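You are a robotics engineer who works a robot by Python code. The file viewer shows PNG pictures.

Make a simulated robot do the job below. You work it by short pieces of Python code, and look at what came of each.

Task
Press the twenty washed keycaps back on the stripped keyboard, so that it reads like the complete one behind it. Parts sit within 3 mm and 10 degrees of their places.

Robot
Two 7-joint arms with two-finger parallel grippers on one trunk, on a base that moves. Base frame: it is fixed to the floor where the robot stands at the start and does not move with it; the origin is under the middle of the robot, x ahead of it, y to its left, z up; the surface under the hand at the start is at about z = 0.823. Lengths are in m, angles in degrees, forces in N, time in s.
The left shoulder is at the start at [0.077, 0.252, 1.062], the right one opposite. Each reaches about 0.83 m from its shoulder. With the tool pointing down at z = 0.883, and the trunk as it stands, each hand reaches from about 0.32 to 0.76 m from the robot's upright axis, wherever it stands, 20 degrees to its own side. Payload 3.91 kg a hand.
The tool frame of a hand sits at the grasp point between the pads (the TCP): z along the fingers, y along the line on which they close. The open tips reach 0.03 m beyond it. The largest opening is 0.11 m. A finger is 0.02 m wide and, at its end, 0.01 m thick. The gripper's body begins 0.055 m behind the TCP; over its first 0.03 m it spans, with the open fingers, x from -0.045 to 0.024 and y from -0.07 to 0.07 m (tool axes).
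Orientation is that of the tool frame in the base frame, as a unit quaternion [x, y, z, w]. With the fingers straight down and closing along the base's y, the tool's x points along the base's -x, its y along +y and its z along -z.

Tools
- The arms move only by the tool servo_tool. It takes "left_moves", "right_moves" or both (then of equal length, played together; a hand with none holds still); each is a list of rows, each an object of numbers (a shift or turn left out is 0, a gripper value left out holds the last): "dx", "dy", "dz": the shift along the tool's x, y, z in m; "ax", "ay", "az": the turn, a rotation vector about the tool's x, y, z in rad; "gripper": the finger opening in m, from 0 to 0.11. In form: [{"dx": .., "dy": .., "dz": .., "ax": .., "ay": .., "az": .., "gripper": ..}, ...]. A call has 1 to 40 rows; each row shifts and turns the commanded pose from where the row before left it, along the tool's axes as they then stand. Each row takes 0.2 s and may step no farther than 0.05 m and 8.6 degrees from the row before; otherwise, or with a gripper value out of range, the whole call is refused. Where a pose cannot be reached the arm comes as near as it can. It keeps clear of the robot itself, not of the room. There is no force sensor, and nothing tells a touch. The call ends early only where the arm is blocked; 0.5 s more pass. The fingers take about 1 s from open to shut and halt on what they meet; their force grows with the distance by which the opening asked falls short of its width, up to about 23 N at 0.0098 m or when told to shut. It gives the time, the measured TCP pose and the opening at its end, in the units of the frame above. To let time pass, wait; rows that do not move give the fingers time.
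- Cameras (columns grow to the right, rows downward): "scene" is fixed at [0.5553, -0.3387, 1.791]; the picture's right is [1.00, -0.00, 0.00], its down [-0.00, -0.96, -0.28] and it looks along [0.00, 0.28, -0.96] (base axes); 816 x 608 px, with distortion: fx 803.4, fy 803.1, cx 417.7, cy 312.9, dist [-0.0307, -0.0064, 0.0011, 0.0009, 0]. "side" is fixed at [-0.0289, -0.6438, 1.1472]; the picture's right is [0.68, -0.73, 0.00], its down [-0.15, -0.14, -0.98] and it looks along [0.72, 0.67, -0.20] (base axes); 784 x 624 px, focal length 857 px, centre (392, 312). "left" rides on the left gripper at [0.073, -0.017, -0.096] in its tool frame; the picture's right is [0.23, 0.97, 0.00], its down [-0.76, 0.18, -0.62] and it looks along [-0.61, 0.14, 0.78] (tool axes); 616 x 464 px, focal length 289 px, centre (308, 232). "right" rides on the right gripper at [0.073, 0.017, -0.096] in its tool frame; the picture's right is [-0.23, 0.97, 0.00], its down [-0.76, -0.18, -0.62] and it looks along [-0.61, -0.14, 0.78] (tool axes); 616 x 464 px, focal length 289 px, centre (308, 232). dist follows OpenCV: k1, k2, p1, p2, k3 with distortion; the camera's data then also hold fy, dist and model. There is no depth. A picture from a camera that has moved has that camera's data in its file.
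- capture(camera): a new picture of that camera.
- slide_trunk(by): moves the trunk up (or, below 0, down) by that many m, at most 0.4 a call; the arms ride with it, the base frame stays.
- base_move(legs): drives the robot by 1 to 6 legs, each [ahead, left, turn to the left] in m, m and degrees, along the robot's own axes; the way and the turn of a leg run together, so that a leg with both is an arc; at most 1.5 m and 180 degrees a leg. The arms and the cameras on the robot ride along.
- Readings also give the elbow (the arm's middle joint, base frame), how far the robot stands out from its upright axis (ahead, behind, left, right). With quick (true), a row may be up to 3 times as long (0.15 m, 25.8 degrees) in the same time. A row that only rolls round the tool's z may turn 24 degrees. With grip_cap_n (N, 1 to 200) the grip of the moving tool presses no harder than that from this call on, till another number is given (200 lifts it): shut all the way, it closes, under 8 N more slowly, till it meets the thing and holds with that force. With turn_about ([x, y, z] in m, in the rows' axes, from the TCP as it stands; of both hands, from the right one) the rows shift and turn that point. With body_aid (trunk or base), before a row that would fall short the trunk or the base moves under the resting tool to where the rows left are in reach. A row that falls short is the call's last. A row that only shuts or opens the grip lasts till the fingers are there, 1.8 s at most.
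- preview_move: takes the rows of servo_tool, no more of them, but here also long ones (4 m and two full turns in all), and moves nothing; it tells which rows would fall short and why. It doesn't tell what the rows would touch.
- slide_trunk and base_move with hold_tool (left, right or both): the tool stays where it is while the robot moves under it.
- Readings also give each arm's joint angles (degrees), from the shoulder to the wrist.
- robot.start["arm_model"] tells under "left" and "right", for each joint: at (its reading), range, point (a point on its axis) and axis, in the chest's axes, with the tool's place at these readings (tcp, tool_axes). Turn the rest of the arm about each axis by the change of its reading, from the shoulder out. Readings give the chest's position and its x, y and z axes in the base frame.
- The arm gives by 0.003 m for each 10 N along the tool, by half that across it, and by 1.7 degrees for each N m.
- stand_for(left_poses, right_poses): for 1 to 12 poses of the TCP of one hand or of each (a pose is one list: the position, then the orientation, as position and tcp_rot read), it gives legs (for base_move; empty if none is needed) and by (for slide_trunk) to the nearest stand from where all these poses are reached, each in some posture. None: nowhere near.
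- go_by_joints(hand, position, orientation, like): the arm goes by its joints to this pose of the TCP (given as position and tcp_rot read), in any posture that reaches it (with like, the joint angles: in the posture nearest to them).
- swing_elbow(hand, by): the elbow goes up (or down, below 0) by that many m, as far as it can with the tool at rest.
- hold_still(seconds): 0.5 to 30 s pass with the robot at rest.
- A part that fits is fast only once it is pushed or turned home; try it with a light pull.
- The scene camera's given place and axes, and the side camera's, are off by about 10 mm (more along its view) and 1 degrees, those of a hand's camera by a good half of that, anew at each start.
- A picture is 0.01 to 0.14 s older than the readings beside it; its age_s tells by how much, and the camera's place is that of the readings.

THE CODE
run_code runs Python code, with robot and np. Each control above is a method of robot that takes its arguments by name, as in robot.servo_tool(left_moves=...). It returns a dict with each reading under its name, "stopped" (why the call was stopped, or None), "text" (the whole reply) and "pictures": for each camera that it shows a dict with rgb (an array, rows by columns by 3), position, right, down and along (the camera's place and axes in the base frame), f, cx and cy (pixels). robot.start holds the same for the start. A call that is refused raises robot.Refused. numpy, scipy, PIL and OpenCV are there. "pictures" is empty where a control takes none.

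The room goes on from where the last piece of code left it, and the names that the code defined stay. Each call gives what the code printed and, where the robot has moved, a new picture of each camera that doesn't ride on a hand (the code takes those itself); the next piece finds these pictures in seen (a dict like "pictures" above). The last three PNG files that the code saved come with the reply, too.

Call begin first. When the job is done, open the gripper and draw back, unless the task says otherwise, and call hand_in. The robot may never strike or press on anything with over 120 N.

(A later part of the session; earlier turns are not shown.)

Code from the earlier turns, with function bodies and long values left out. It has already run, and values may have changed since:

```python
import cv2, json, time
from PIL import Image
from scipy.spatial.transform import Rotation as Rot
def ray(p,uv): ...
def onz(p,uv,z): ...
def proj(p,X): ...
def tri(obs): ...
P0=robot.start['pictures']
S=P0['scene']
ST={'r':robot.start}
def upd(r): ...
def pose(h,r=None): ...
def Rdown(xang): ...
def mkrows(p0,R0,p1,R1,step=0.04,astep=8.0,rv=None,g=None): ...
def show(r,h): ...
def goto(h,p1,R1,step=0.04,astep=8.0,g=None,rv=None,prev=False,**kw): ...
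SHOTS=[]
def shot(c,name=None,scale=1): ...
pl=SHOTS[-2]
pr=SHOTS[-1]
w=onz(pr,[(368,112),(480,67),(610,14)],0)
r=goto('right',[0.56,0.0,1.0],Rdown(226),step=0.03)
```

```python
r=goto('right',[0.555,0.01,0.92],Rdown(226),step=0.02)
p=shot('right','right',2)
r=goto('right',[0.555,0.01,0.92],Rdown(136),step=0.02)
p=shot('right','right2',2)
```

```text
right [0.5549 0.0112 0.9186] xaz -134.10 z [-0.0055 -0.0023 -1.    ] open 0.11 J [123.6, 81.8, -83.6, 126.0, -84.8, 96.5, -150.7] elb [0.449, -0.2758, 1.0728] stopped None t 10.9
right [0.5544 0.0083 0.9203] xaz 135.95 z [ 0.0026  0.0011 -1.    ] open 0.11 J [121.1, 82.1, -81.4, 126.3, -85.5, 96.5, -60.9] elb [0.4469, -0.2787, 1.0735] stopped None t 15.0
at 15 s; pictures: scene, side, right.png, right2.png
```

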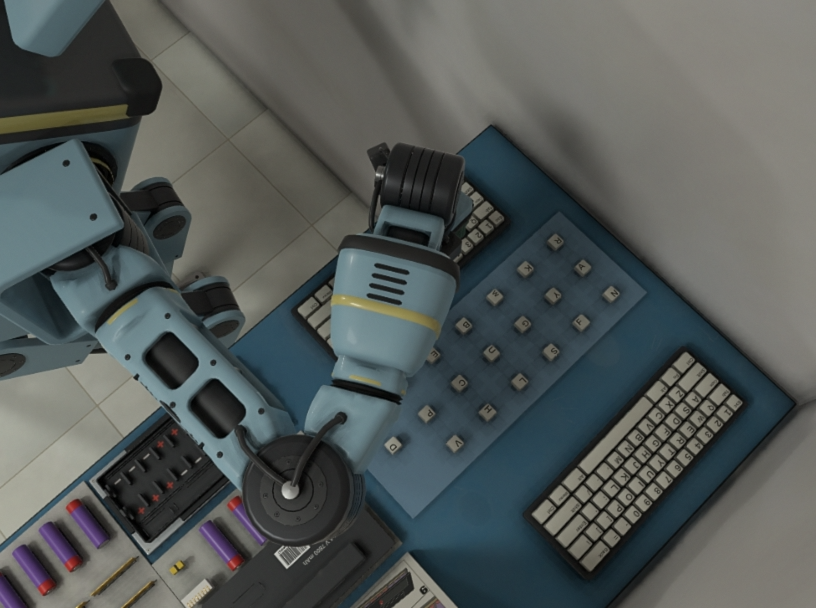

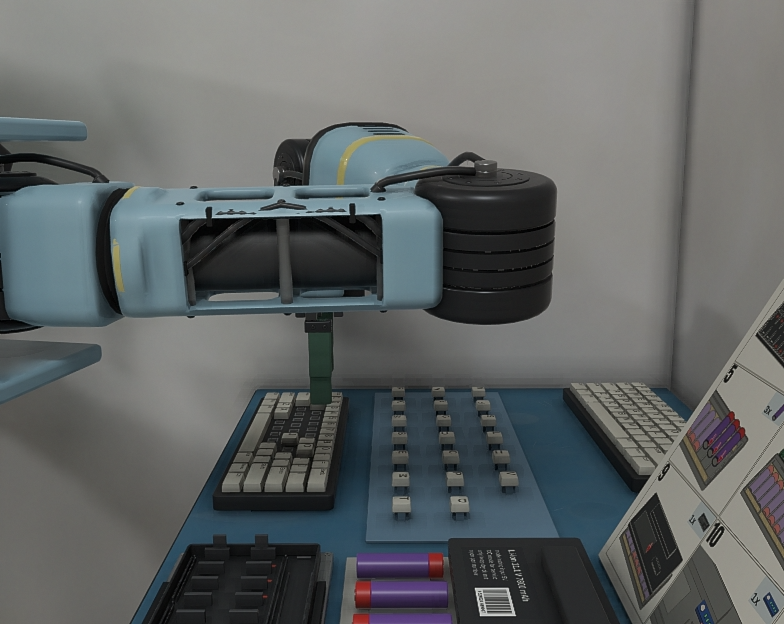

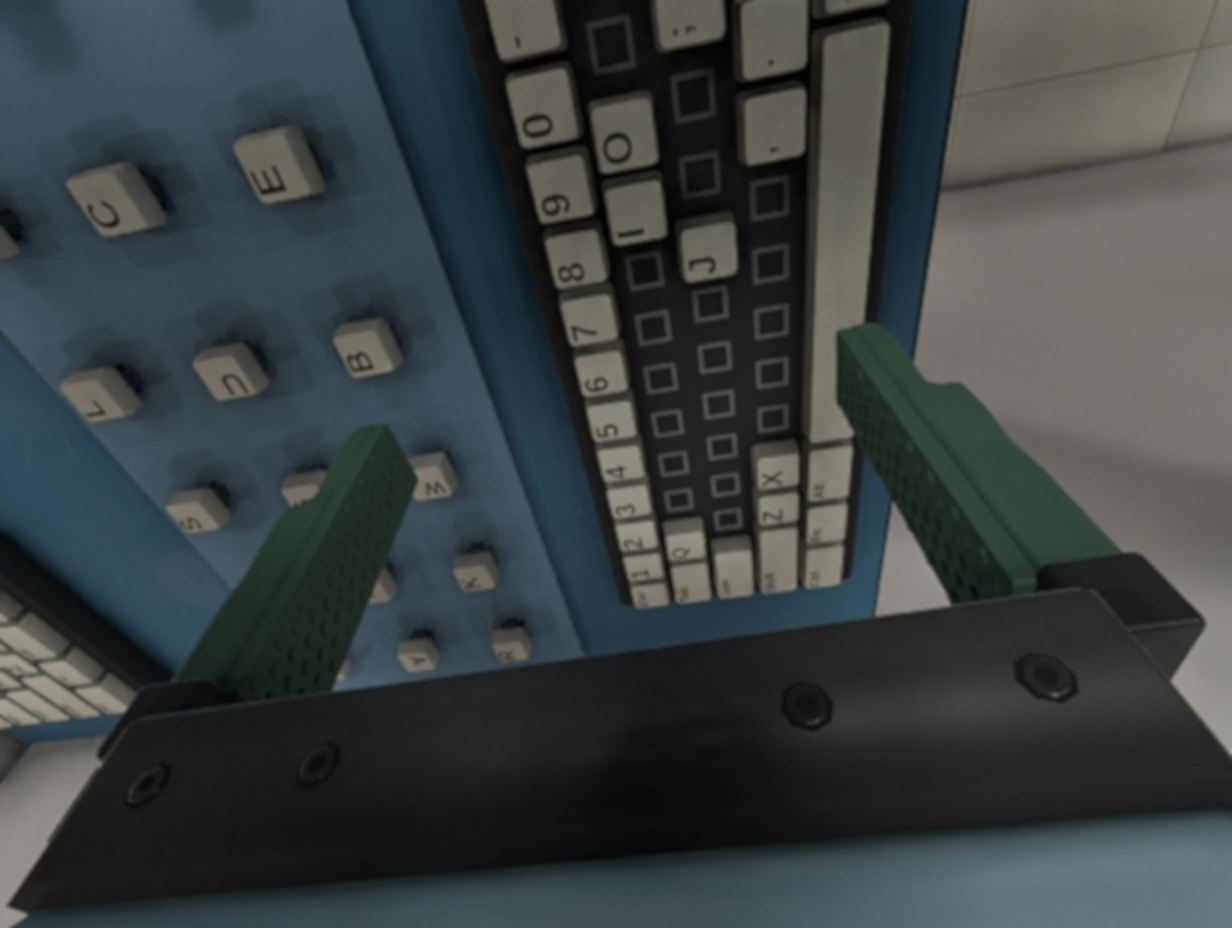

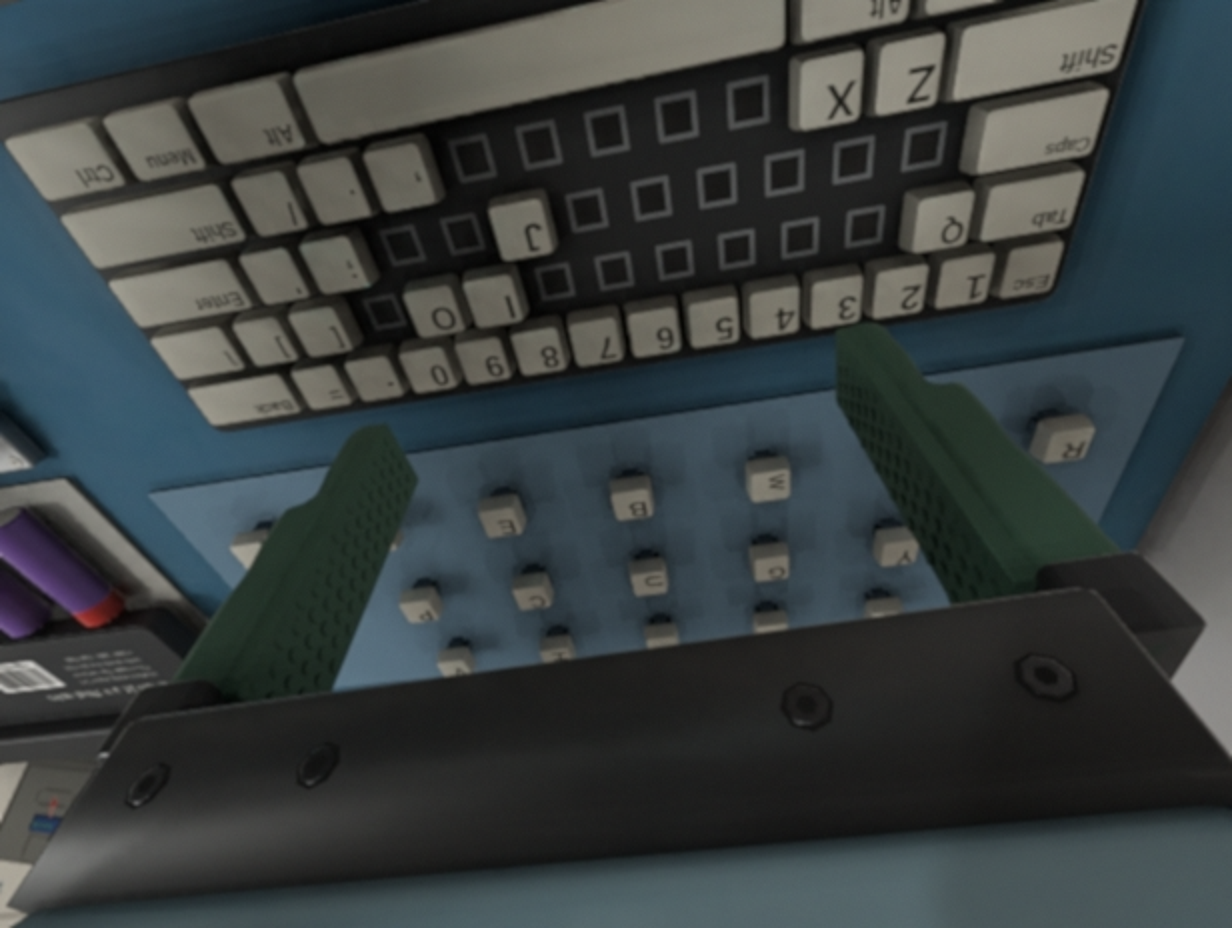

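```python
CMD={'p':np.array([0.555,0.01,0.92]),'R':Rdown(136),'az':136.}
LOG=[]
def mv(p=None,az=None,tilt=None,step=0.03,astep=8.0,g=None,quiet=False,extra=0,**kw):
    # absolute move from the tracked commanded pose; az is unwrapped (joint 7 allows about -94..246)
    p=CMD['p'].copy() if p is None else np.array(p,float)
    az=CMD['az'] if az is None else az
    R1=Rdown(az)
    if tilt is not None: R1=Rot.from_rotvec(np.radians(tilt)).as_matrix()@R1
    p0,R0,az0=CMD['p'],CMD['R'],CMD['az']
    T0=Rot.from_matrix(R0@Rdown(az0).T).as_rotvec(); T1=Rot.from_matrix(R1@Rdown(az).T).as_rotvec()
    n=int(max(1,np.ceil(np.linalg.norm(p-p0)/step-1e-9),np.ceil((abs(az-az0)+np.degrees(np.linalg.norm(T1-T0)))/astep)))
    rows=[];Rp=R0;pp=p0
    for i in range(1,n+1):
        s=i/n; pi=p0+(p-p0)*s; Ri=Rot.from_rotvec(T0+(T1-T0)*s).as_matrix()@Rdown(az0+(az-az0)*s)
        d=Rp.T@(pi-pp); a=Rot.from_matrix(Rp.T@Ri).as_rotvec()
        row=dict(dx=d[0],dy=d[1],dz=d[2],ax=a[0],ay=a[1],az=a[2])
        if g is not None: row['gripper']=g
        rows.append({k:float(v) for k,v in row.items()}); Rp=Ri; pp=pi
    rows+= [dict(dx=0.)]*extra
    for i in range(0,len(rows),40):
        r=upd(robot.servo_tool(right_moves=rows[i:i+40],**kw))
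        if r['stopped']: break
    CMD.update(p=p,R=R1,az=az)
    pm,Rm=pose('right'); e=(pm-p)*1000; er=np.degrees(Rot.from_matrix(Rm@R1.T).as_rotvec())
    LOG.append(dict(p=p,R=R1,pm=pm,Rm=Rm,J=r['right_joint angles'],t=r['t']))
    if not quiet or r['stopped'] or np.linalg.norm(e)>4:
        print('cmd',p,'az %.1f'%az,'err mm',e.round(1),'deg',er.round(2),'open',r['right_opening'],'j7',r['right_joint angles'][6],'elb',r['right_elbow'],'stop',r['stopped'])
    if r['stopped']: print(r['text']); raise RuntimeError('stopped')
    return r
def rs(name=None,scale=2):
    p=shot('right',name,scale); p['cp']=CMD['p'].copy(); p['cR']=CMD['R'].copy(); p['az']=CMD['az']; p['J']=ST['r']['right_joint angles']; return p
U=np.array([np.cos(np.radians(226)),np.sin(np.radians(226)),0]); V=np.cross([0,0,1],U); Z=np.array([0,0,1.])
c0=np.array([0.552,0.015,0.92])
CAL=[]
for az in (136,46,-44,46,136,226):
    X=Rdown(az)[:,0]
    for dx,dz in ((0,0),(-0.02,-0.015),(-0.03,0.02)):
        mv(c0+X*dx+Z*dz,az); CAL.append(rs())
Image.fromarray(np.vstack([np.hstack([CAL[i]['rgb'] for i in (1,4)]),np.hstack([CAL[i]['rgb'] for i in (7,16)])])).save('m.png')
```

```text
cmd [0.552 0.015 0.92 ] az 136.0 err mm [0.7 0.  0.8] deg [ 0.02 -0.26 -0.05] open 0.11 j7 -59.6 elb [0.4487, -0.2727, 1.0675] stop None
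cmd [0.5664 0.0011 0.905 ] az 136.0 err mm [-1.3 -0.4  1. ] deg [ 0.02 -0.26  0.06] open 0.11 j7 -63.8 elb [0.4395, -0.2797, 1.0642] stop None
cmd [ 0.5736 -0.0058  0.94  ] az 136.0 err mm [ 0.8 -0.8  0.8] deg [ 0.02 -0.26  0.06] open 0.11 j7 -65.6 elb [0.4445, -0.2807, 1.0695] stop None
cmd [0.552 0.015 0.92 ] az 46.0 err mm [-0.1  0.  -0.6] deg [-0.06 -0.15  0.16] open 0.11 j7 30.1 elb [0.4529, -0.2741, 1.0653] stop None
cmd [0.5381 0.0006 0.905 ] az 46.0 err mm [ 0.3 -2.8  0.4] deg [-0.06 -0.15  0.26] open 0.11 j7 29.3 elb [0.4356, -0.29, 1.0652] stop None
cmd [ 0.5312 -0.0066  0.94  ] az 46.0 err mm [-2.2 -2.6  1.6] deg [ 0.09 -0.21  0.26] open 0.11 j7 29.7 elb [0.4249, -0.2953, 1.0691] stop None
cmd [0.552 0.015 0.92 ] az -44.0 err mm [ 0.5 -1.1 -0.1] deg [-0.06  0.15  0.21] open 0.11 j7 120.0 elb [0.4501, -0.2731, 1.0655] stop None
cmd [0.5376 0.0289 0.905 ] az -44.0 err mm [-0.8 -0.5  1.5] deg [0.   0.   0.21] open 0.11 j7 124.5 elb [0.4573, -0.2701, 1.0574] stop None
cmd [0.5304 0.0358 0.94  ] az -44.0 err mm [-0.3 -1.1 -0.1] deg [0.   0.   0.21] open 0.11 j7 126.9 elb [0.463, -0.2616, 1.0639] stop None
cmd [0.552 0.015 0.92 ] az 46.0 err mm [-0.5 -0.8 -0.5] deg [0.11 0.04 0.16] open 0.11 j7 30.0 elb [0.452, -0.275, 1.0615] stop None
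cmd [0.5381 0.0006 0.905 ] az 46.0 err mm [ 0.5 -1.7  0.7] deg [ 0.15 -0.06  0.05] open 0.11 j7 29.6 elb [0.4351, -0.2903, 1.0608] stop None
cmd [ 0.5312 -0.0066  0.94  ] az 46.0 err mm [ 0.2 -2.9 -0.3] deg [ 0.26 -0.02  0.05] open 0.11 j7 29.7 elb [0.4262, -0.2942, 1.0669] stop None
cmd [0.552 0.015 0.92 ] az 136.0 err mm [ 1.3 -1.7 -1.8] deg [ 0.02 -0.26  0.31] open 0.11 j7 -60.3 elb [0.4475, -0.2726, 1.0582] stop None
cmd [0.5664 0.0011 0.905 ] az 136.0 err mm [ 1.8 -1.1  0.9] deg [-0.04 -0.11  0.1 ] open 0.11 j7 -64.3 elb [0.4447, -0.2811, 1.0581] stop None
cmd [ 0.5736 -0.0058  0.94  ] az 136.0 err mm [ 0.6 -1.4  0.2] deg [-0.04 -0.11  0.1 ] open 0.11 j7 -65.6 elb [0.4441, -0.2786, 1.066] stop None
cmd [0.552 0.015 0.92 ] az 226.0 err mm [ 0.9 -1.8 -1.1] deg [ 0.19 -0.17  0.26] open 0.11 j7 -150.0 elb [0.451, -0.2717, 1.0585] stop None
cmd [0.5659 0.0294 0.905 ] az 226.0 err mm [ 0.4 -2.6 -3. ] deg [ 0.3  -0.12 -0.1 ] open 0.11 j7 -150.2 elb [0.463, -0.2607, 1.0512] stop None
cmd [0.5728 0.0366 0.94  ] az 226.0 err mm [ 1.2 -2.3  0.4] deg [ 0.35 -0.23 -0.1 ] open 0.11 j7 -149.7 elb [0.4743, -0.2481, 1.0535] stop None
at 39 s; pictures: scene, side, m.png
```

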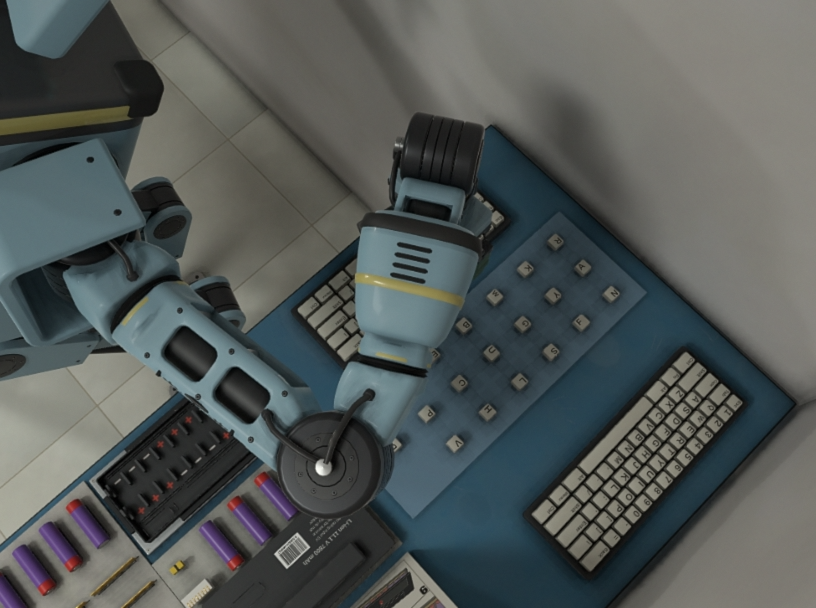

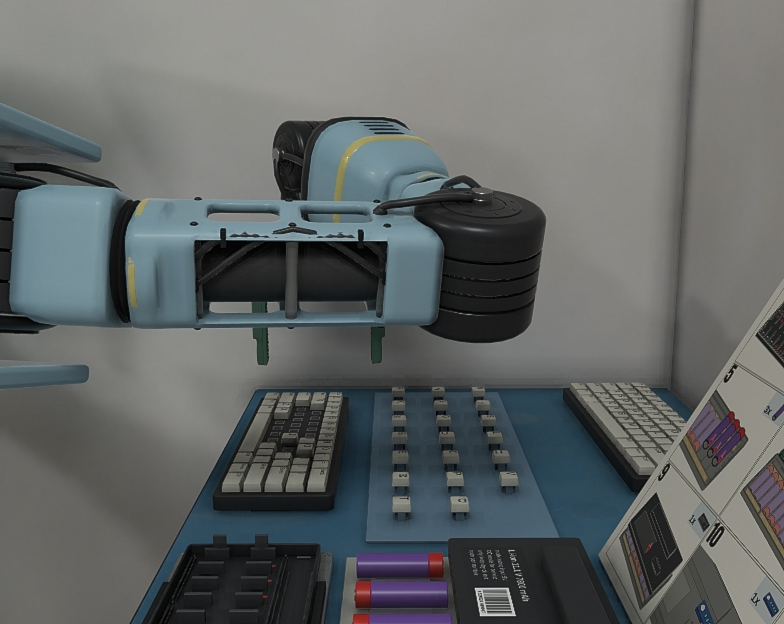

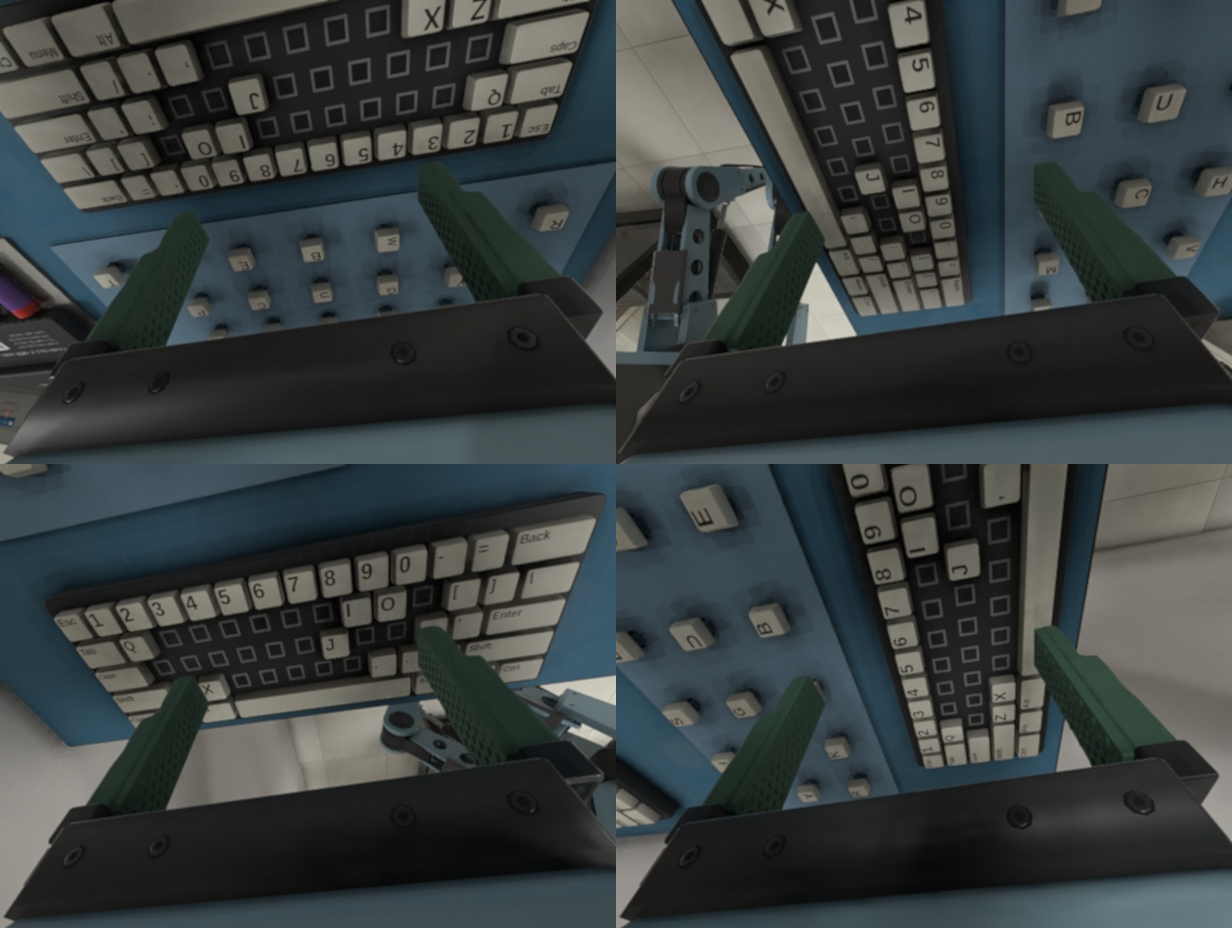

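```python
from scipy.optimize import least_squares
from scipy import ndimage as ndi
PITCH=0.01905
GRID={}
for i,c in enumerate('QWERTYUIOP'): GRID[c]=(2.0+i,1)
for i,c in enumerate('ASDFGHJKL'): GRID[c]=(2.25+i,0)
for i,c in enumerate('ZXCVBNM'): GRID[c]=(2.75+i,-1)
SOCK=list('WERTYUPASDFGHKLCVBNM')
def kp(c,z=0.): return np.array([(GRID[c][0]-7.5)*PITCH,GRID[c][1]*PITCH,z])
F=288.6; KM=np.array([[F,0,308],[0,F,232],[0,0,1.]])
def T4(R,p):
    T=np.eye(4);T[:3,:3]=R;T[:3,3]=p;return T
def camT(p): 
    R=np.stack([p['right'],p['down'],p['along']],1); u,_,vt=np.linalg.svd(R); return T4(u@vt,p['position'])
inv=np.linalg.inv
def pj(Tcw,X):
    X=np.atleast_2d(X); c=X@Tcw[:3,:3].T+Tcw[:3,3]; return c[:,:2]/c[:,2:]*KM[0,0]+KM[:2,2]
def v2T(v): return T4(Rot.from_rotvec(v[:3]).as_matrix(),v[3:6])
def T2v(T): return np.r_[Rot.from_matrix(T[:3,:3]).as_rotvec(),T[:3,3]]
p2=SHOTS[CAL[0]['id']-1]
cl=dict(C=(748,101),V=(675,116),B=(606,131),N=(539,145),M=(474,158),A=(924,146),S=(852,160),D=(783,173),F=(717,186),G=(651,199),H=(588,211),K=(464,235),L=(404,246),W=(865,227),E=(799,238),R=(736,250),T=(675,260),Y=(615,272),U=(555,282),P=(384,313))
ok,rv,tv=cv2.solvePnP(np.array([kp(c) for c in cl]),np.array(list(cl.values()))/2.-0.25,KM,None)
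Tck=v2T(np.r_[rv.ravel(),tv.ravel()]); Tbk=camT(p2)@Tck; print(Tbk, np.abs(pj(Tck,[kp(c) for c in cl])-np.array(list(cl.values()))/2+0.25).max())
HE0=inv(T4(p2['tR'],p2['tp']))@camT(p2); print(HE0)
def gray(p): 
    if 'g' not in p: p['g']=p['rgb'].astype(np.float32).mean(2)
    return p['g']
def rect(img,Tck,x0,x1,y0,y1,z=0.,s=5000.):
    # ortho picture, y up; pixel (j,i) is at x0+j/s, y1-i/s
    W=int(round((x1-x0)*s))+1;H=int(round((y1-y0)*s))+1
    A=np.array([[1/s,0,x0],[0,-1/s,y1],[0,0,z],[0,0,1]])
    Hm=KM@Tck[:3]@A
    return cv2.warpPerspective(img,Hm,(W,H),flags=cv2.INTER_CUBIC|cv2.WARP_INVERSE_MAP)
im=rect(p2['rgb'],Tck,-0.13,0.09,-0.04,0.04,0,7000)
Image.fromarray(np.clip(im*1.8,0,255).astype(np.uint8)).save('m.png')
```

```text
[[-0.7309  0.682  -0.0265  0.5305]
 [-0.6825 -0.7301  0.0357  0.0251]
 [ 0.005   0.0442  0.999   0.8371]
 [ 0.      0.      0.      1.    ]] 0.5962204294430649
[[-0.226  -0.761  -0.6081  0.0732]
 [ 0.9741 -0.1761 -0.1416  0.0194]
 [ 0.0006 -0.6244  0.7811 -0.0964]
 [ 0.      0.      0.      1.    ]]
at 39 s; pictures: m.png
```

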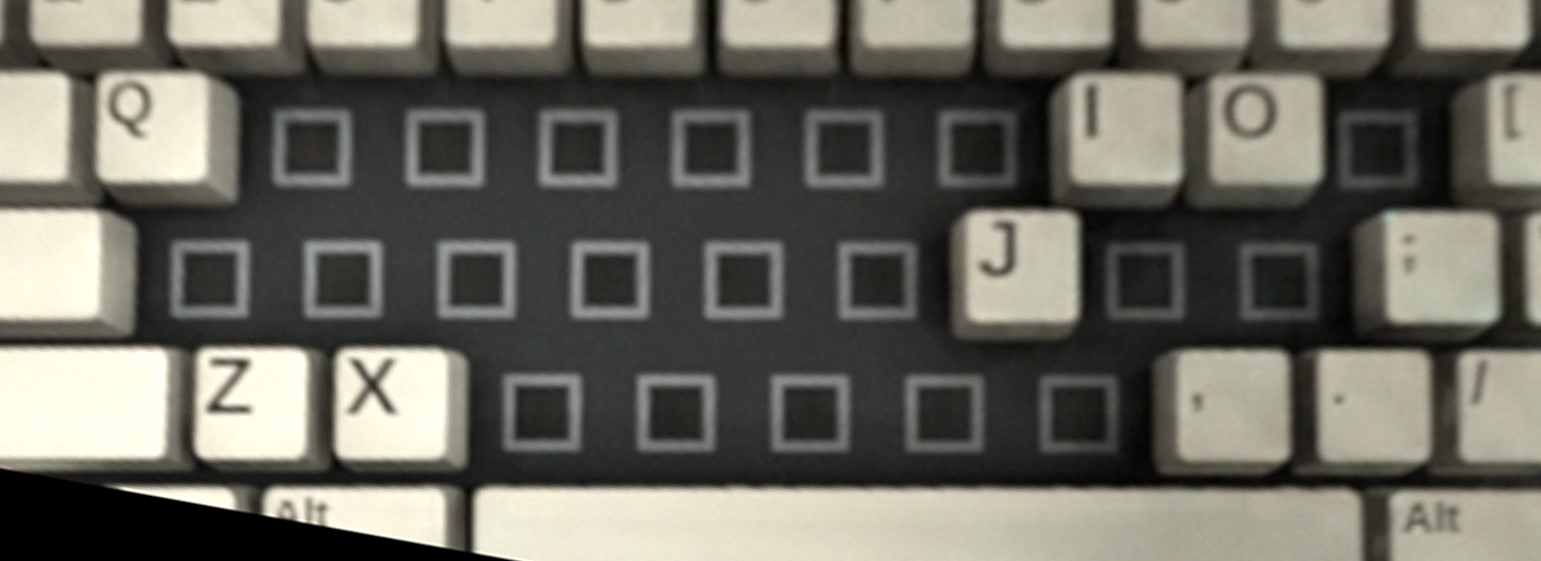

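```python
def ringT(s=5000.,half=0.0066,o=0.00565,i=0.00415,bl=0.00045):
    n=int(round(half*s)); ss=4
    a=(np.arange(-(n+8)*ss,(n+8)*ss+1))/(s*ss); X,Y=np.meshgrid(a,a); m=np.maximum(abs(X),abs(Y))
    t=((m<o)&(m>i))*1.0+(m>=o)*0.2
    t=ndi.gaussian_filter(t,bl*s*ss)[::ss,::ss][8:-8,8:-8]
    return t.astype(np.float32)
RT=ringT()
def peak(m):
    i,j=np.unravel_index(np.argmax(m),m.shape)
    if i in(0,m.shape[0]-1) or j in (0,m.shape[1]-1): return None
    dj=0.5*(m[i,j-1]-m[i,j+1])/(m[i,j-1]-2*m[i,j]+m[i,j+1]); di=0.5*(m[i-1,j]-m[i+1,j])/(m[i-1,j]-2*m[i,j]+m[i+1,j])
    return j+dj-(m.shape[1]-1)/2, i+di-(m.shape[0]-1)/2, m[i,j]
def findsock(p,Tck,socks,srch=0.002,thr=0.75):
    out={}; g=gray(p); s=5000.
    for c in socks:
        X=kp(c); uv=pj(Tck,X+np.array([[a,b,0] for a in(-.0066,.0066) for b in(-.0066,.0066)]))
        if uv.min()<1 or uv[:,0].max()>614 or uv[:,1].max()>462: continue
        h=0.0066+srch
        im=rect(g,Tck,X[0]-h,X[0]+h,X[1]-h,X[1]+h)
        pk=peak(cv2.matchTemplate(im,RT,cv2.TM_CCOEFF_NORMED))
        if pk is None or pk[2]<thr: continue
        out[c]=(pj(Tck,X+[pk[0]/s,-pk[1]/s,0])[0],pk[2])
    return out
def pnp(X,uv,T0,w=None):
    f=lambda v:((pj(v2T(v)@T0,X)-uv)*(1 if w is None else w[:,None])).ravel()
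    r=least_squares(f,np.zeros(6),loss='soft_l1',f_scale=0.3,x_scale=[1,1,1,.2,.2,.2]); T=v2T(r.x)@T0
    return T,np.sqrt(((pj(T,X)-uv)**2).sum(1))
def coarse(p,Tck,socks,srch=0.03):
    g=gray(p); s=5000.; tot=0
    for c in socks:
        X=kp(c); h=0.0066+srch
        m=cv2.matchTemplate(rect(g,Tck,X[0]-h,X[0]+h,X[1]-h,X[1]+h),RT,cv2.TM_CCOEFF_NORMED)
        tot=tot+ndi.maximum_filter(np.clip(np.nan_to_num(m),0.3,1),9)
    pk=peak(ndi.gaussian_filter(tot,3))
    return Tck@T4(np.eye(3),[pk[0]/s,-pk[1]/s,0])
Tbk0=T4(Rot.from_euler('z',223,degrees=True).as_matrix(),[0.5305,0.0251,0.8371])
for p in CAL:
    T=inv(camT(p))@Tbk0; T=coarse(p,T,SOCK)
    for srch in (0.005,0.002,0.001):
        d=findsock(p,T,SOCK,srch)
        T,e=pnp(np.array([kp(c) for c in d]),np.array([d[c][0] for c in d]),T)
    p['Tck']=T; p['det']=d
    B=camT(p)@T
    print(p['az'],len(d),'rms %.3f max %.2f'%(np.sqrt((e**2).mean()),e.max()),B[:3,3],B[:3,2],'%.2f'%np.degrees(np.arctan2(B[1,0],B[0,0])))
```

```text
136 20 rms 0.034 max 0.07 [0.5295 0.0261 0.8386] [0.0015 0.0052 1.    ] -137.13
136 19 rms 0.050 max 0.11 [0.5298 0.0266 0.8381] [-0.0005  0.008   1.    ] -137.17
136 16 rms 0.040 max 0.06 [0.5305 0.0269 0.8395] [-0.0003  0.0085  1.    ] -137.15
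46 16 rms 0.019 max 0.04 [0.5227 0.0308 0.8402] [ 0.0081 -0.0036  1.    ] -137.12
46 15 rms 0.069 max 0.22 [0.5234 0.0292 0.8396] [ 0.0102 -0.0026  0.9999] -137.21
46 14 rms 0.027 max 0.06 [0.5217 0.0305 0.8386] [ 0.0107 -0.0018  0.9999] -137.17
-44 18 rms 0.080 max 0.14 [0.5278 0.0384 0.8377] [ 0.0031 -0.0055  1.    ] -137.70
-44 20 rms 0.065 max 0.16 [0.5282 0.0388 0.8397] [ 0.0011 -0.0071  1.    ] -137.15
-44 20 rms 0.052 max 0.10 [0.5289 0.0389 0.8383] [-0.0013 -0.0056  1.    ] -137.09
46 16 rms 0.026 max 0.05 [0.523  0.0306 0.8393] [ 0.0088 -0.0049  0.9999] -137.26
46 15 rms 0.062 max 0.18 [0.5227 0.0303 0.8383] [ 0.0107 -0.0012  0.9999] -137.15
46 14 rms 0.033 max 0.06 [0.5214 0.0317 0.8388] [ 0.0114 -0.0041  0.9999] -137.20
136 20 rms 0.034 max 0.08 [0.5283 0.0259 0.8385] [0.0049 0.0062 1.    ] -136.60
136 19 rms 0.049 max 0.09 [0.5303 0.0264 0.8386] [0.0006 0.007  1.    ] -137.14
136 16 rms 0.045 max 0.09 [0.5296 0.0255 0.8372] [0.0013 0.0091 1.    ] -137.13
226 20 rms 0.032 max 0.08 [0.5365 0.0337 0.8374] [-0.0075  0.0027  1.    ] -136.89
226 18 rms 0.037 max 0.09 [0.535  0.0323 0.839 ] [-0.0098 -0.      1.    ] -137.21
226 18 rms 0.036 max 0.08 [0.5364 0.0343 0.8396] [-0.0088 -0.0009  1.    ] -137.11
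at 39 s; pictures: none, as the robot has not moved
```

```python
for az in (136,46,-44,226):
    X=Rdown(az)[:,0]; Y=Rdown(az)[:,1]
    if az==226: mv(c0+Z*0.02,100,quiet=True)
    for off,tilt in ((-0.02*X+0.03*Z,Y*14),(-0.03*X+0.02*Z,-Y*12),(-0.02*X+0.03*Z+0.02*Y,X*12),(-0.02*X+0.03*Z-0.02*Y,-X*12),(-0.03*X+0.06*Z,None)):
        mv(c0+off,az,tilt,quiet=True); CAL.append(rs())
print(ST['r']['text'])
Image.fromarray(np.vstack([np.hstack([CAL[i]['rgb'] for i in (18,24)]),np.hstack([CAL[i]['rgb'] for i in (30,37)])])).save('m.png')
```

```text
cmd [0.5803 0.0155 0.95  ] az 136.0 err mm [-0.3 -1.1 -4.7] deg [ 0.1  -0.05  0.09] open 0.11 j7 -61.8 elb [0.4872, -0.2288, 1.053] stop None
t: 74.2
left_position: [0.1698, 0.485, 1.0809]
left_tcp_rot: [-0.269, 0.963, 0.0, -0.002]
left_opening: 0.11
left_joint angles: [154.8, 56.1, -79.9, 134.1, -49.5, 102.4, -95.1]
left_elbow: [-0.0229, 0.7124, 1.1867]
right_position: [0.5735, 0.0341, 0.9791]
right_tcp_rot: [-0.393, 0.919, 0.0, 0.002]
right_opening: 0.11
right_joint angles: [118.9, 74.0, -67.6, 119.2, -81.3, 107.3, -149.4]
right_elbow: [0.4784, -0.2428, 1.0705]
right joints allow a turn about the tool's z of: [320.0, -20.0]
trunk travel left (down, up): [-0.33, 0.184]
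robot x, y, heading: [0.0254, 0.1424, 30.8]
stands out: [0.47, 0.31, 0.579, 0.637]
chest position: [0.0739, 0.1732, 1.078]
chest axes: [[0.7303, 0.4327, -0.5286], [-0.5097, 0.8603, 0.0], [0.4548, 0.2694, 0.8489]]
at 74 s; pictures: scene, side, m.png
```

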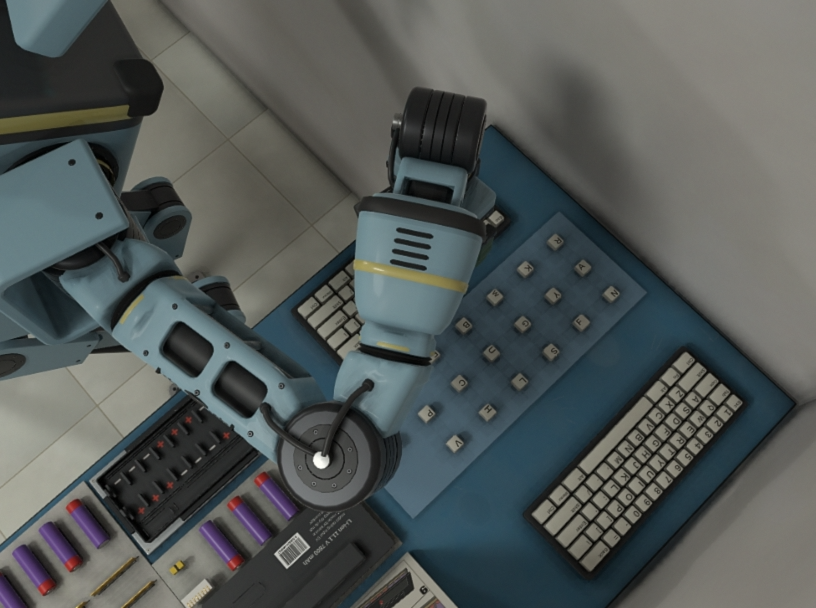

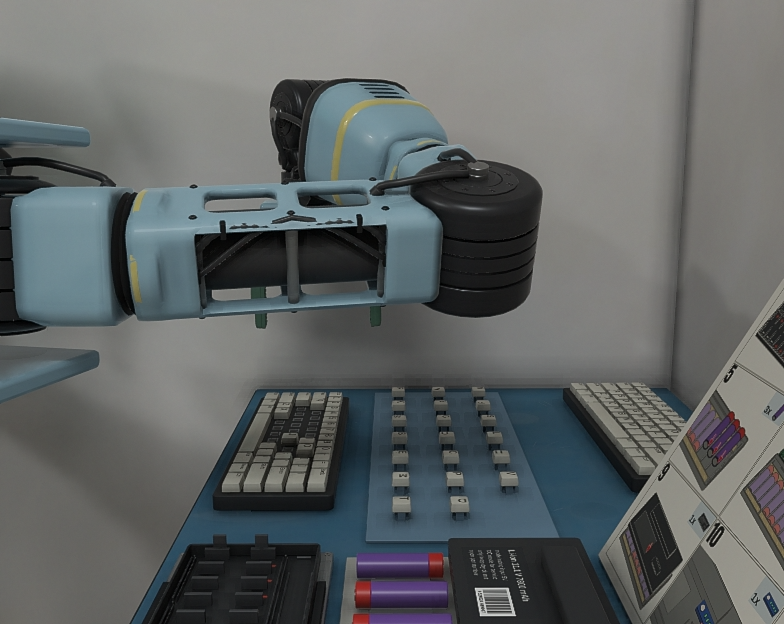

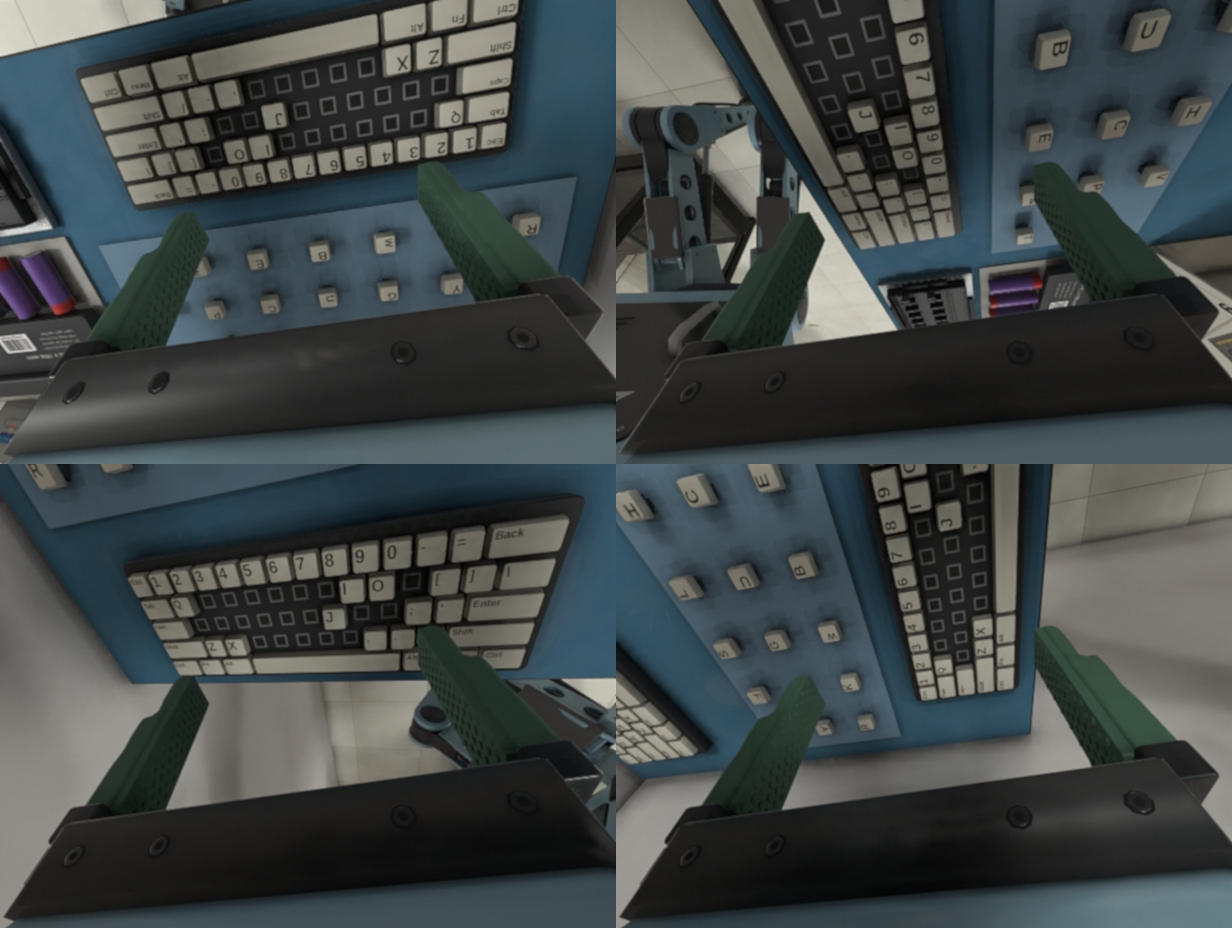

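```python
Tbk0=T4(Rot.from_euler('z',222.85,degrees=True).as_matrix(),[0.5292,0.032,0.8385])
for p in CAL[18:]:
    T=inv(camT(p))@Tbk0; T=coarse(p,T,SOCK,0.012)
    for srch in (0.005,0.002,0.001):
        d=findsock(p,T,SOCK,srch)
        T,e=pnp(np.array([kp(c) for c in d]),np.array([d[c][0] for c in d]),T)
    p['Tck']=T; p['det']=d; p['rms']=np.sqrt((e**2).mean())
print([(len(p['det']),round(p['rms'],2)) for p in CAL[18:]])
# nominal mount from the mean of the readings
vs=np.array([T2v(inv(HE0)@inv(T4(p['tR'],p['tp']))@camT(p)) for p in CAL]); HEn=HE0@v2T(vs.mean(0)); print(HEn, vs.std(0))
def toolread(p):
    A=T4(p['tR'],p['tp']); B=camT(p)@inv(HEn); return A@v2T(0.5*T2v(inv(A)@B))
def res(x,src,scale=True):
    HE=HEn@v2T(x[:6]); Tb=Tbk0@v2T(x[6:12]); out=[]
    for p in CAL:
        T=p['Tck'].copy(); T[:3,3]*=(1+x[12]*scale)
        Tt=Tb@inv(T)@inv(HE); A=src(p)
        out.append(np.r_[(Tt[:3,3]-A[:3,3])*1000,np.degrees(Rot.from_matrix(Tt[:3,:3]@A[:3,:3].T).as_rotvec())*4])
    return np.array(out)
for nm,src in (('read',toolread),('cmd',lambda p:T4(p['cR'],p['cp']))):
  for sc in (1,0):
    r=least_squares(lambda x:np.r_[res(x,src,sc).ravel(),x[12]*1e-3],np.zeros(13),loss='soft_l1',x_scale=0.01)
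    E=res(r.x,src,sc); HE_=HEn@v2T(r.x[:6]); Tb=Tbk0@v2T(r.x[6:12])
    print(nm,sc,'HE',HE_[:3,3],'drot',np.degrees(r.x[:3]),'kb',Tb[:3,3],Tb[:3,2],np.degrees(np.arctan2(Tb[1,0],Tb[0,0])),'scale',r.x[12]); print('  std',E.std(0)/[1,1,1,4,4,4])
    if nm=='read' and sc==0: HE=HE_; Tbk=Tb
print((E/[1,1,1,4,4,4]).round(2))
```

```text
[(20, np.float64(0.03)), (9, np.float64(0.05)), (18, np.float64(0.04)), (19, np.float64(0.04)), (15, np.float64(0.03)), (19, np.float64(0.03)), (11, np.float64(0.06)), (15, np.float64(0.04)), (15, np.float64(0.04)), (15, np.float64(0.03)), (20, np.float64(0.04)), (20, np.float64(0.07)), (20, np.float64(0.04)), (20, np.float64(0.04)), (20, np.float64(0.05)), (20, np.float64(0.03)), (16, np.float64(0.03)), (18, np.float64(0.04)), (18, np.float64(0.02)), (18, np.float64(0.03))]
[[-0.2272 -0.7619 -0.6065  0.0727]
 [ 0.9739 -0.1776 -0.1416  0.0169]
 [ 0.0002 -0.6229  0.7823 -0.0961]
 [ 0.      0.      0.      1.    ]] [0.0014 0.0011 0.0012 0.001  0.0009 0.0009]
read 1 HE [ 0.0772  0.0192 -0.0948] drot [0.3696 0.3967 0.0407] kb [0.5288 0.0319 0.837 ] [ 0.0007 -0.0004  1.    ] -136.93694307475033 scale -0.00011887970296781445
  std [0.4649 0.4609 0.5351 0.1636 0.1253 0.1673]
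read 0 HE [ 0.0772  0.0192 -0.0948] drot [0.3696 0.3967 0.0407] kb [0.5288 0.0319 0.837 ] [ 0.0007 -0.0004  1.    ] -136.93696570342522 scale 0.0
  std [0.465  0.4607 0.5352 0.1636 0.1253 0.1673]
cmd 1 HE [ 0.0775  0.0195 -0.0959] drot [0.3326 0.3602 0.1145] kb [0.5286 0.033  0.8374] [0.0038 0.001  1.    ] -137.14206837477516 scale 0.006166004789566038
  std [0.7387 0.858  0.8917 0.157  0.1768 0.1933]
cmd 0 HE [ 0.0771  0.0193 -0.0951] drot [0.3326 0.3606 0.1139] kb [0.5287 0.0329 0.8378] [0.0038 0.001  1.    ] -137.14136739264603 scale 0.0
  std [0.7167 0.8595 0.9228 0.157  0.1768 0.1933]
[[-0.06  1.54  1.12 -0.17  0.   -0.09]
 [-0.79  1.15  1.12 -0.16  0.14 -0.08]
 [ 0.4   1.21  0.45 -0.06  0.14 -0.09]
 [ 0.58  1.65  0.09 -0.22  0.04  0.09]
 [-0.03 -0.16  1.15 -0.15 -0.05  0.24]
 [-1.41 -0.7   1.3  -0.1  -0.17  0.19]
 [ 0.15  0.49  0.26 -0.01 -0.02  0.57]
 [-0.98  0.5   1.04  0.06 -0.04 -0.04]
 [-0.23 -1.34  0.41  0.15  0.08  0.06]
 [ 0.19  0.34 -0.02 -0.03  0.15  0.14]
 [-0.06 -0.57  1.74  0.04 -0.03 -0.06]
 [ 0.17 -0.82  0.89  0.03 -0.02 -0.07]
 [ 0.79 -0.74 -0.42 -0.1  -0.07 -0.37]
 [ 1.13 -0.1   0.51 -0.04  0.19 -0.04]
 [ 0.38  1.18  0.31  0.05  0.13 -0.03]
 [ 0.26  0.66 -0.62  0.19 -0.04 -0.1 ]
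 [ 0.77 -0.97 -1.89  0.06  0.21 -0.1 ]
 [ 1.16 -1.2  -0.4   0.16  0.05 -0.14]
 [-0.21 -1.17 -0.34  0.15  0.44 -0.29]
 [ 0.4   0.15 -0.67  0.27  0.12 -0.2 ]
 [ 0.27 -0.16 -2.39 -0.11  0.14 -0.12]
 [-0.35  0.12 -0.74 -0.01 -0.03 -0.23]
 [ 1.55  0.67 -2.18 -0.01  0.05 -0.15]
 [-0.09  1.18  0.41 -0.33 -0.23  0.45]
 [-0.22  1.4  -0.31 -0.17  0.07 -0.14]
 [-0.55  1.07 -0.19 -0.09 -0.14  0.02]
 [-0.88 -0.14  0.8  -0.04 -0.29 -0.03]
 [-1.13 -0.44  0.08  0.01 -0.15 -0.02]
 [ 0.13  0.04 -1.26  0.06 -0.12 -0.06]
 [ 0.31 -0.42 -0.63 -0.37 -0.49 -0.13]
 [-0.05 -0.45  0.35  0.1  -0.22  0.2 ]
 [-0.2   0.85 -0.44  0.03  0.3   0.05]
 [-1.58 -1.44  0.03  0.41 -0.34  0.07]
 [-0.85 -0.43  0.7   0.16 -0.05  0.35]
 [-0.33  0.14 -1.14 -0.01 -0.13  0.18]
 [ 0.51 -1.06 -0.5   0.27  0.04  0.05]
 [-0.72 -0.7  -0.16  0.07  0.16  0.26]
 [ 1.34 -0.12 -0.15 -0.06 -0.12  0.19]]
at 74 s; pictures: none, as the robot has not moved
```

```python
def fingermask(p):
    rgb=p['rgb'].astype(int); m=np.zeros(rgb.shape[:2],np.uint8)
    gr=(rgb[...,1]>rgb[...,0]*1.25+3)&(rgb[...,1]>rgb[...,2]*1.08)
    m[gr]=1; m=cv2.morphologyEx(m,cv2.MORPH_OPEN,np.ones((3,3),np.uint8)); m=cv2.morphologyEx(m,cv2.MORPH_CLOSE,np.ones((7,7),np.uint8))
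    cv2.fillPoly(m,[np.array([(0,464),(0,440),(50,345),(110,338),(520,285),(570,272),(615,305),(615,464)])],1)
    return cv2.dilate(m,np.ones((7,7),np.uint8))
def valid(p):
    if 'ok' not in p: p['ok']=(1-fingermask(p)).astype(np.float32)
    return p['ok']
def consist(cx,cy,z,views,h=0.005):
    ims=[]
    for p in views:
        if rect(valid(p),p['Tck'],cx-h,cx+h,cy-h,cy+h,z,2000).min()<0.9: continue
        a=rect(gray(p),p['Tck'],cx-h,cx+h,cy-h,cy+h,z); a=a-a.mean(); ims.append(a/np.linalg.norm(a))
    return np.linalg.norm(np.mean(ims,0)),len(ims)
zs=np.arange(0.006,0.014,0.0001)
for c in 'JIOQZX':
    X=kp(c); sc_=[consist(X[0]-0.002,X[1]+0.002,z,CAL,0.0042)[0] for z in zs]; print(c,zs[np.argmax(sc_)],max(sc_))
for i in (2,4,6,8):
    sc_=[consist((i+0.5-7.5)*PITCH-0.002,2*PITCH+0.002,z,CAL,0.0042)[0] for z in zs]; print(i,zs[np.argmax(sc_)],max(sc_))
def mosaic(views,x0,x1,y0,y1,z,s=5000.):
    A=[]
    for p in views:
        a=rect(p['rgb'],p['Tck'],x0,x1,y0,y1,z,s).astype(np.float32); m=rect(valid(p),p['Tck'],x0,x1,y0,y1,z,s)
        a[m<0.9]=np.nan; A.append(a)
    return np.nan_to_num(np.nanmedian(A,0))
import warnings; warnings.simplefilter('ignore')
im=mosaic(CAL,-0.19,0.19,-0.06,0.25,0.0098,4000)
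Image.fromarray(np.clip(im*1.4,0,255).astype(np.uint8)).save('m.png')
```

```text
J 0.008300000000000005 0.99107796
I 0.008300000000000005 0.9921974
O 0.008300000000000005 0.9870753
Q 0.008200000000000006 0.97078925
Z 0.008300000000000005 0.97965515
X 0.008300000000000005 0.978746
2 0.008300000000000005 0.9768777
4 0.008200000000000006 0.9863155
6 0.008200000000000006 0.99276406
8 0.008300000000000005 0.9909161
at 74 s; pictures: m.png
```

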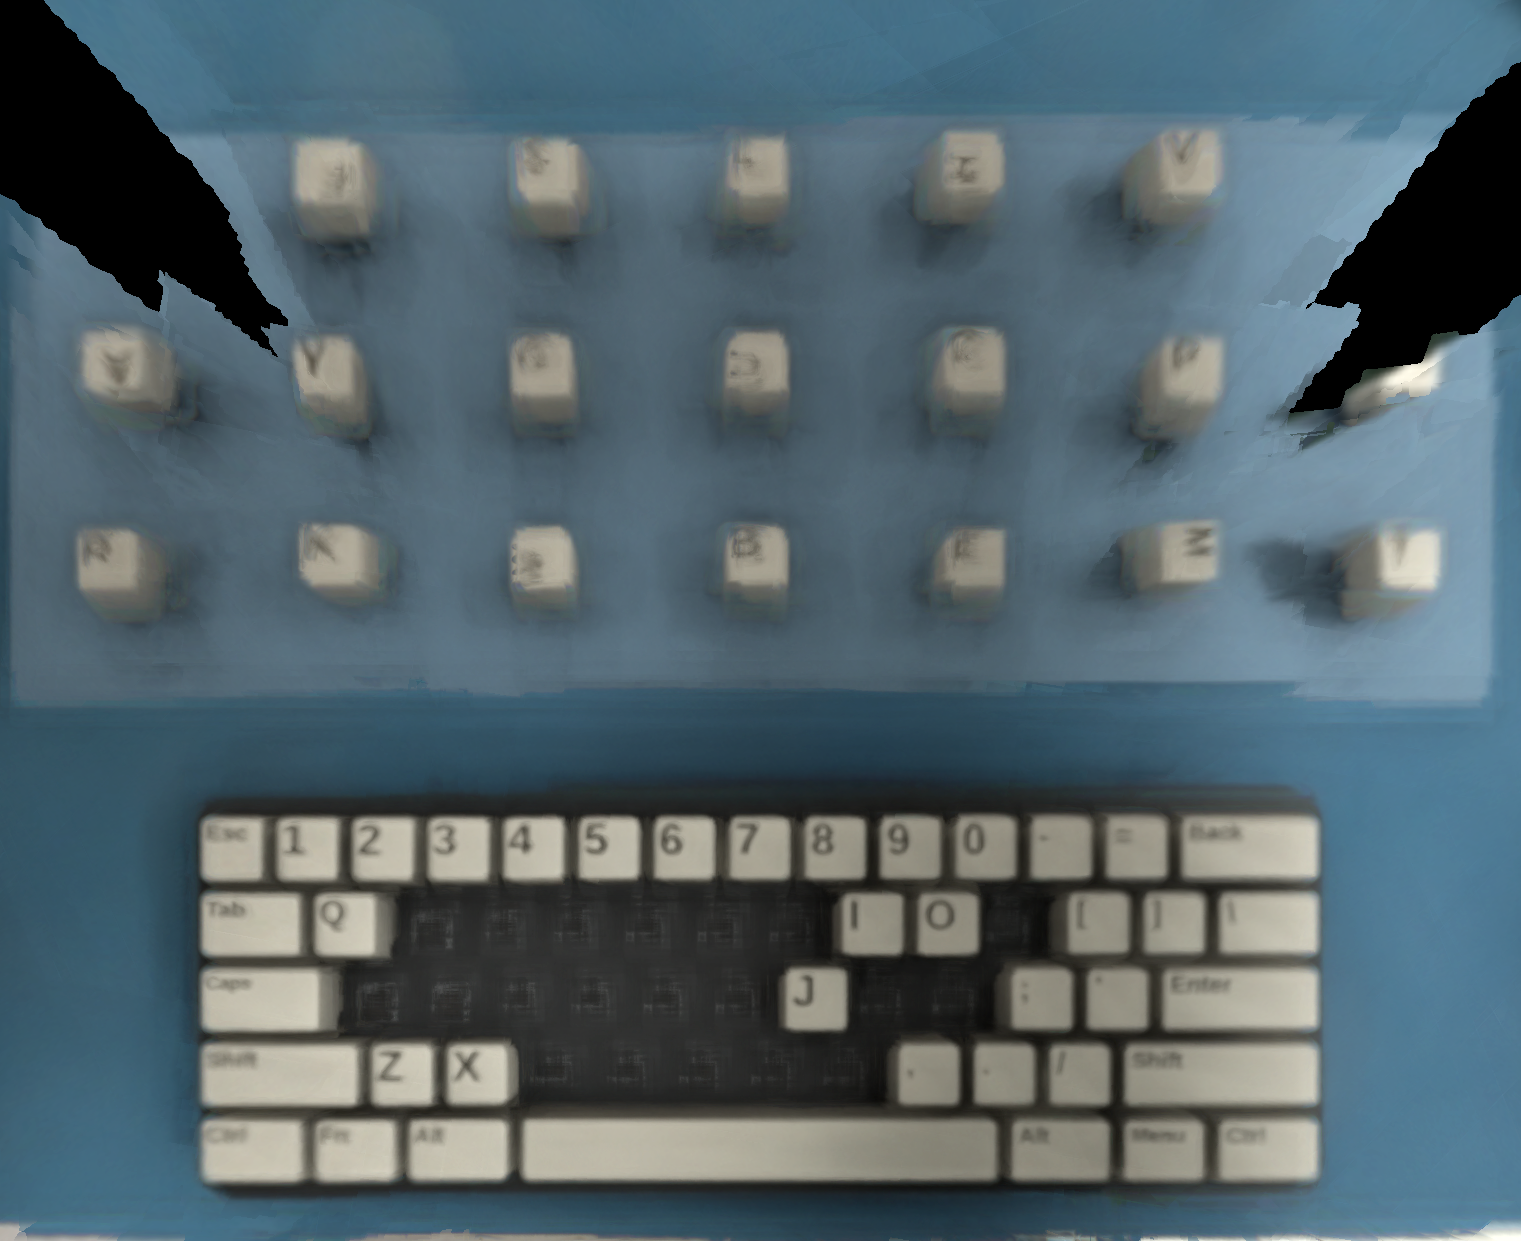

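```python
ZT=0.00825
zs=np.arange(0.0,0.012,0.0001)
for nm,(px,py) in dict(B=(750,550),E=(965,550),W=(535,560),U=(750,365),G=(537,360),C=(965,355)).items():
    cx=-0.19+px/4000; cy=0.25-py/4000
    sc_=[consist(cx,cy+(0.0098-z)*0.0,z,CAL,0.007) for z in zs]; i=np.argmax([s[0] for s in sc_]); print(nm,zs[i],sc_[i])
KT=mosaic(CAL,-0.15,0.15,-0.055,0.055,ZT,5000)
im2=mosaic(CAL,-0.03,0.06,-0.035,0.055,ZT,14000)
Image.fromarray(np.clip(KT*1.4,0,255).astype(np.uint8)).save('m.png')
Image.fromarray(np.clip(im2*1.4,0,255).astype(np.uint8)).save('m2.png')
```

```text
B 0.0038 (np.float32(0.96471363), 31)
E 0.0041 (np.float32(0.95262396), 21)
W 0.0038 (np.float32(0.9809882), 21)
U 0.0032 (np.float32(0.9402971), 30)
G 0.0036000000000000003 (np.float32(0.9781412), 20)
C 0.0037 (np.float32(0.93779063), 25)
at 74 s; pictures: m.png, m2.png
```

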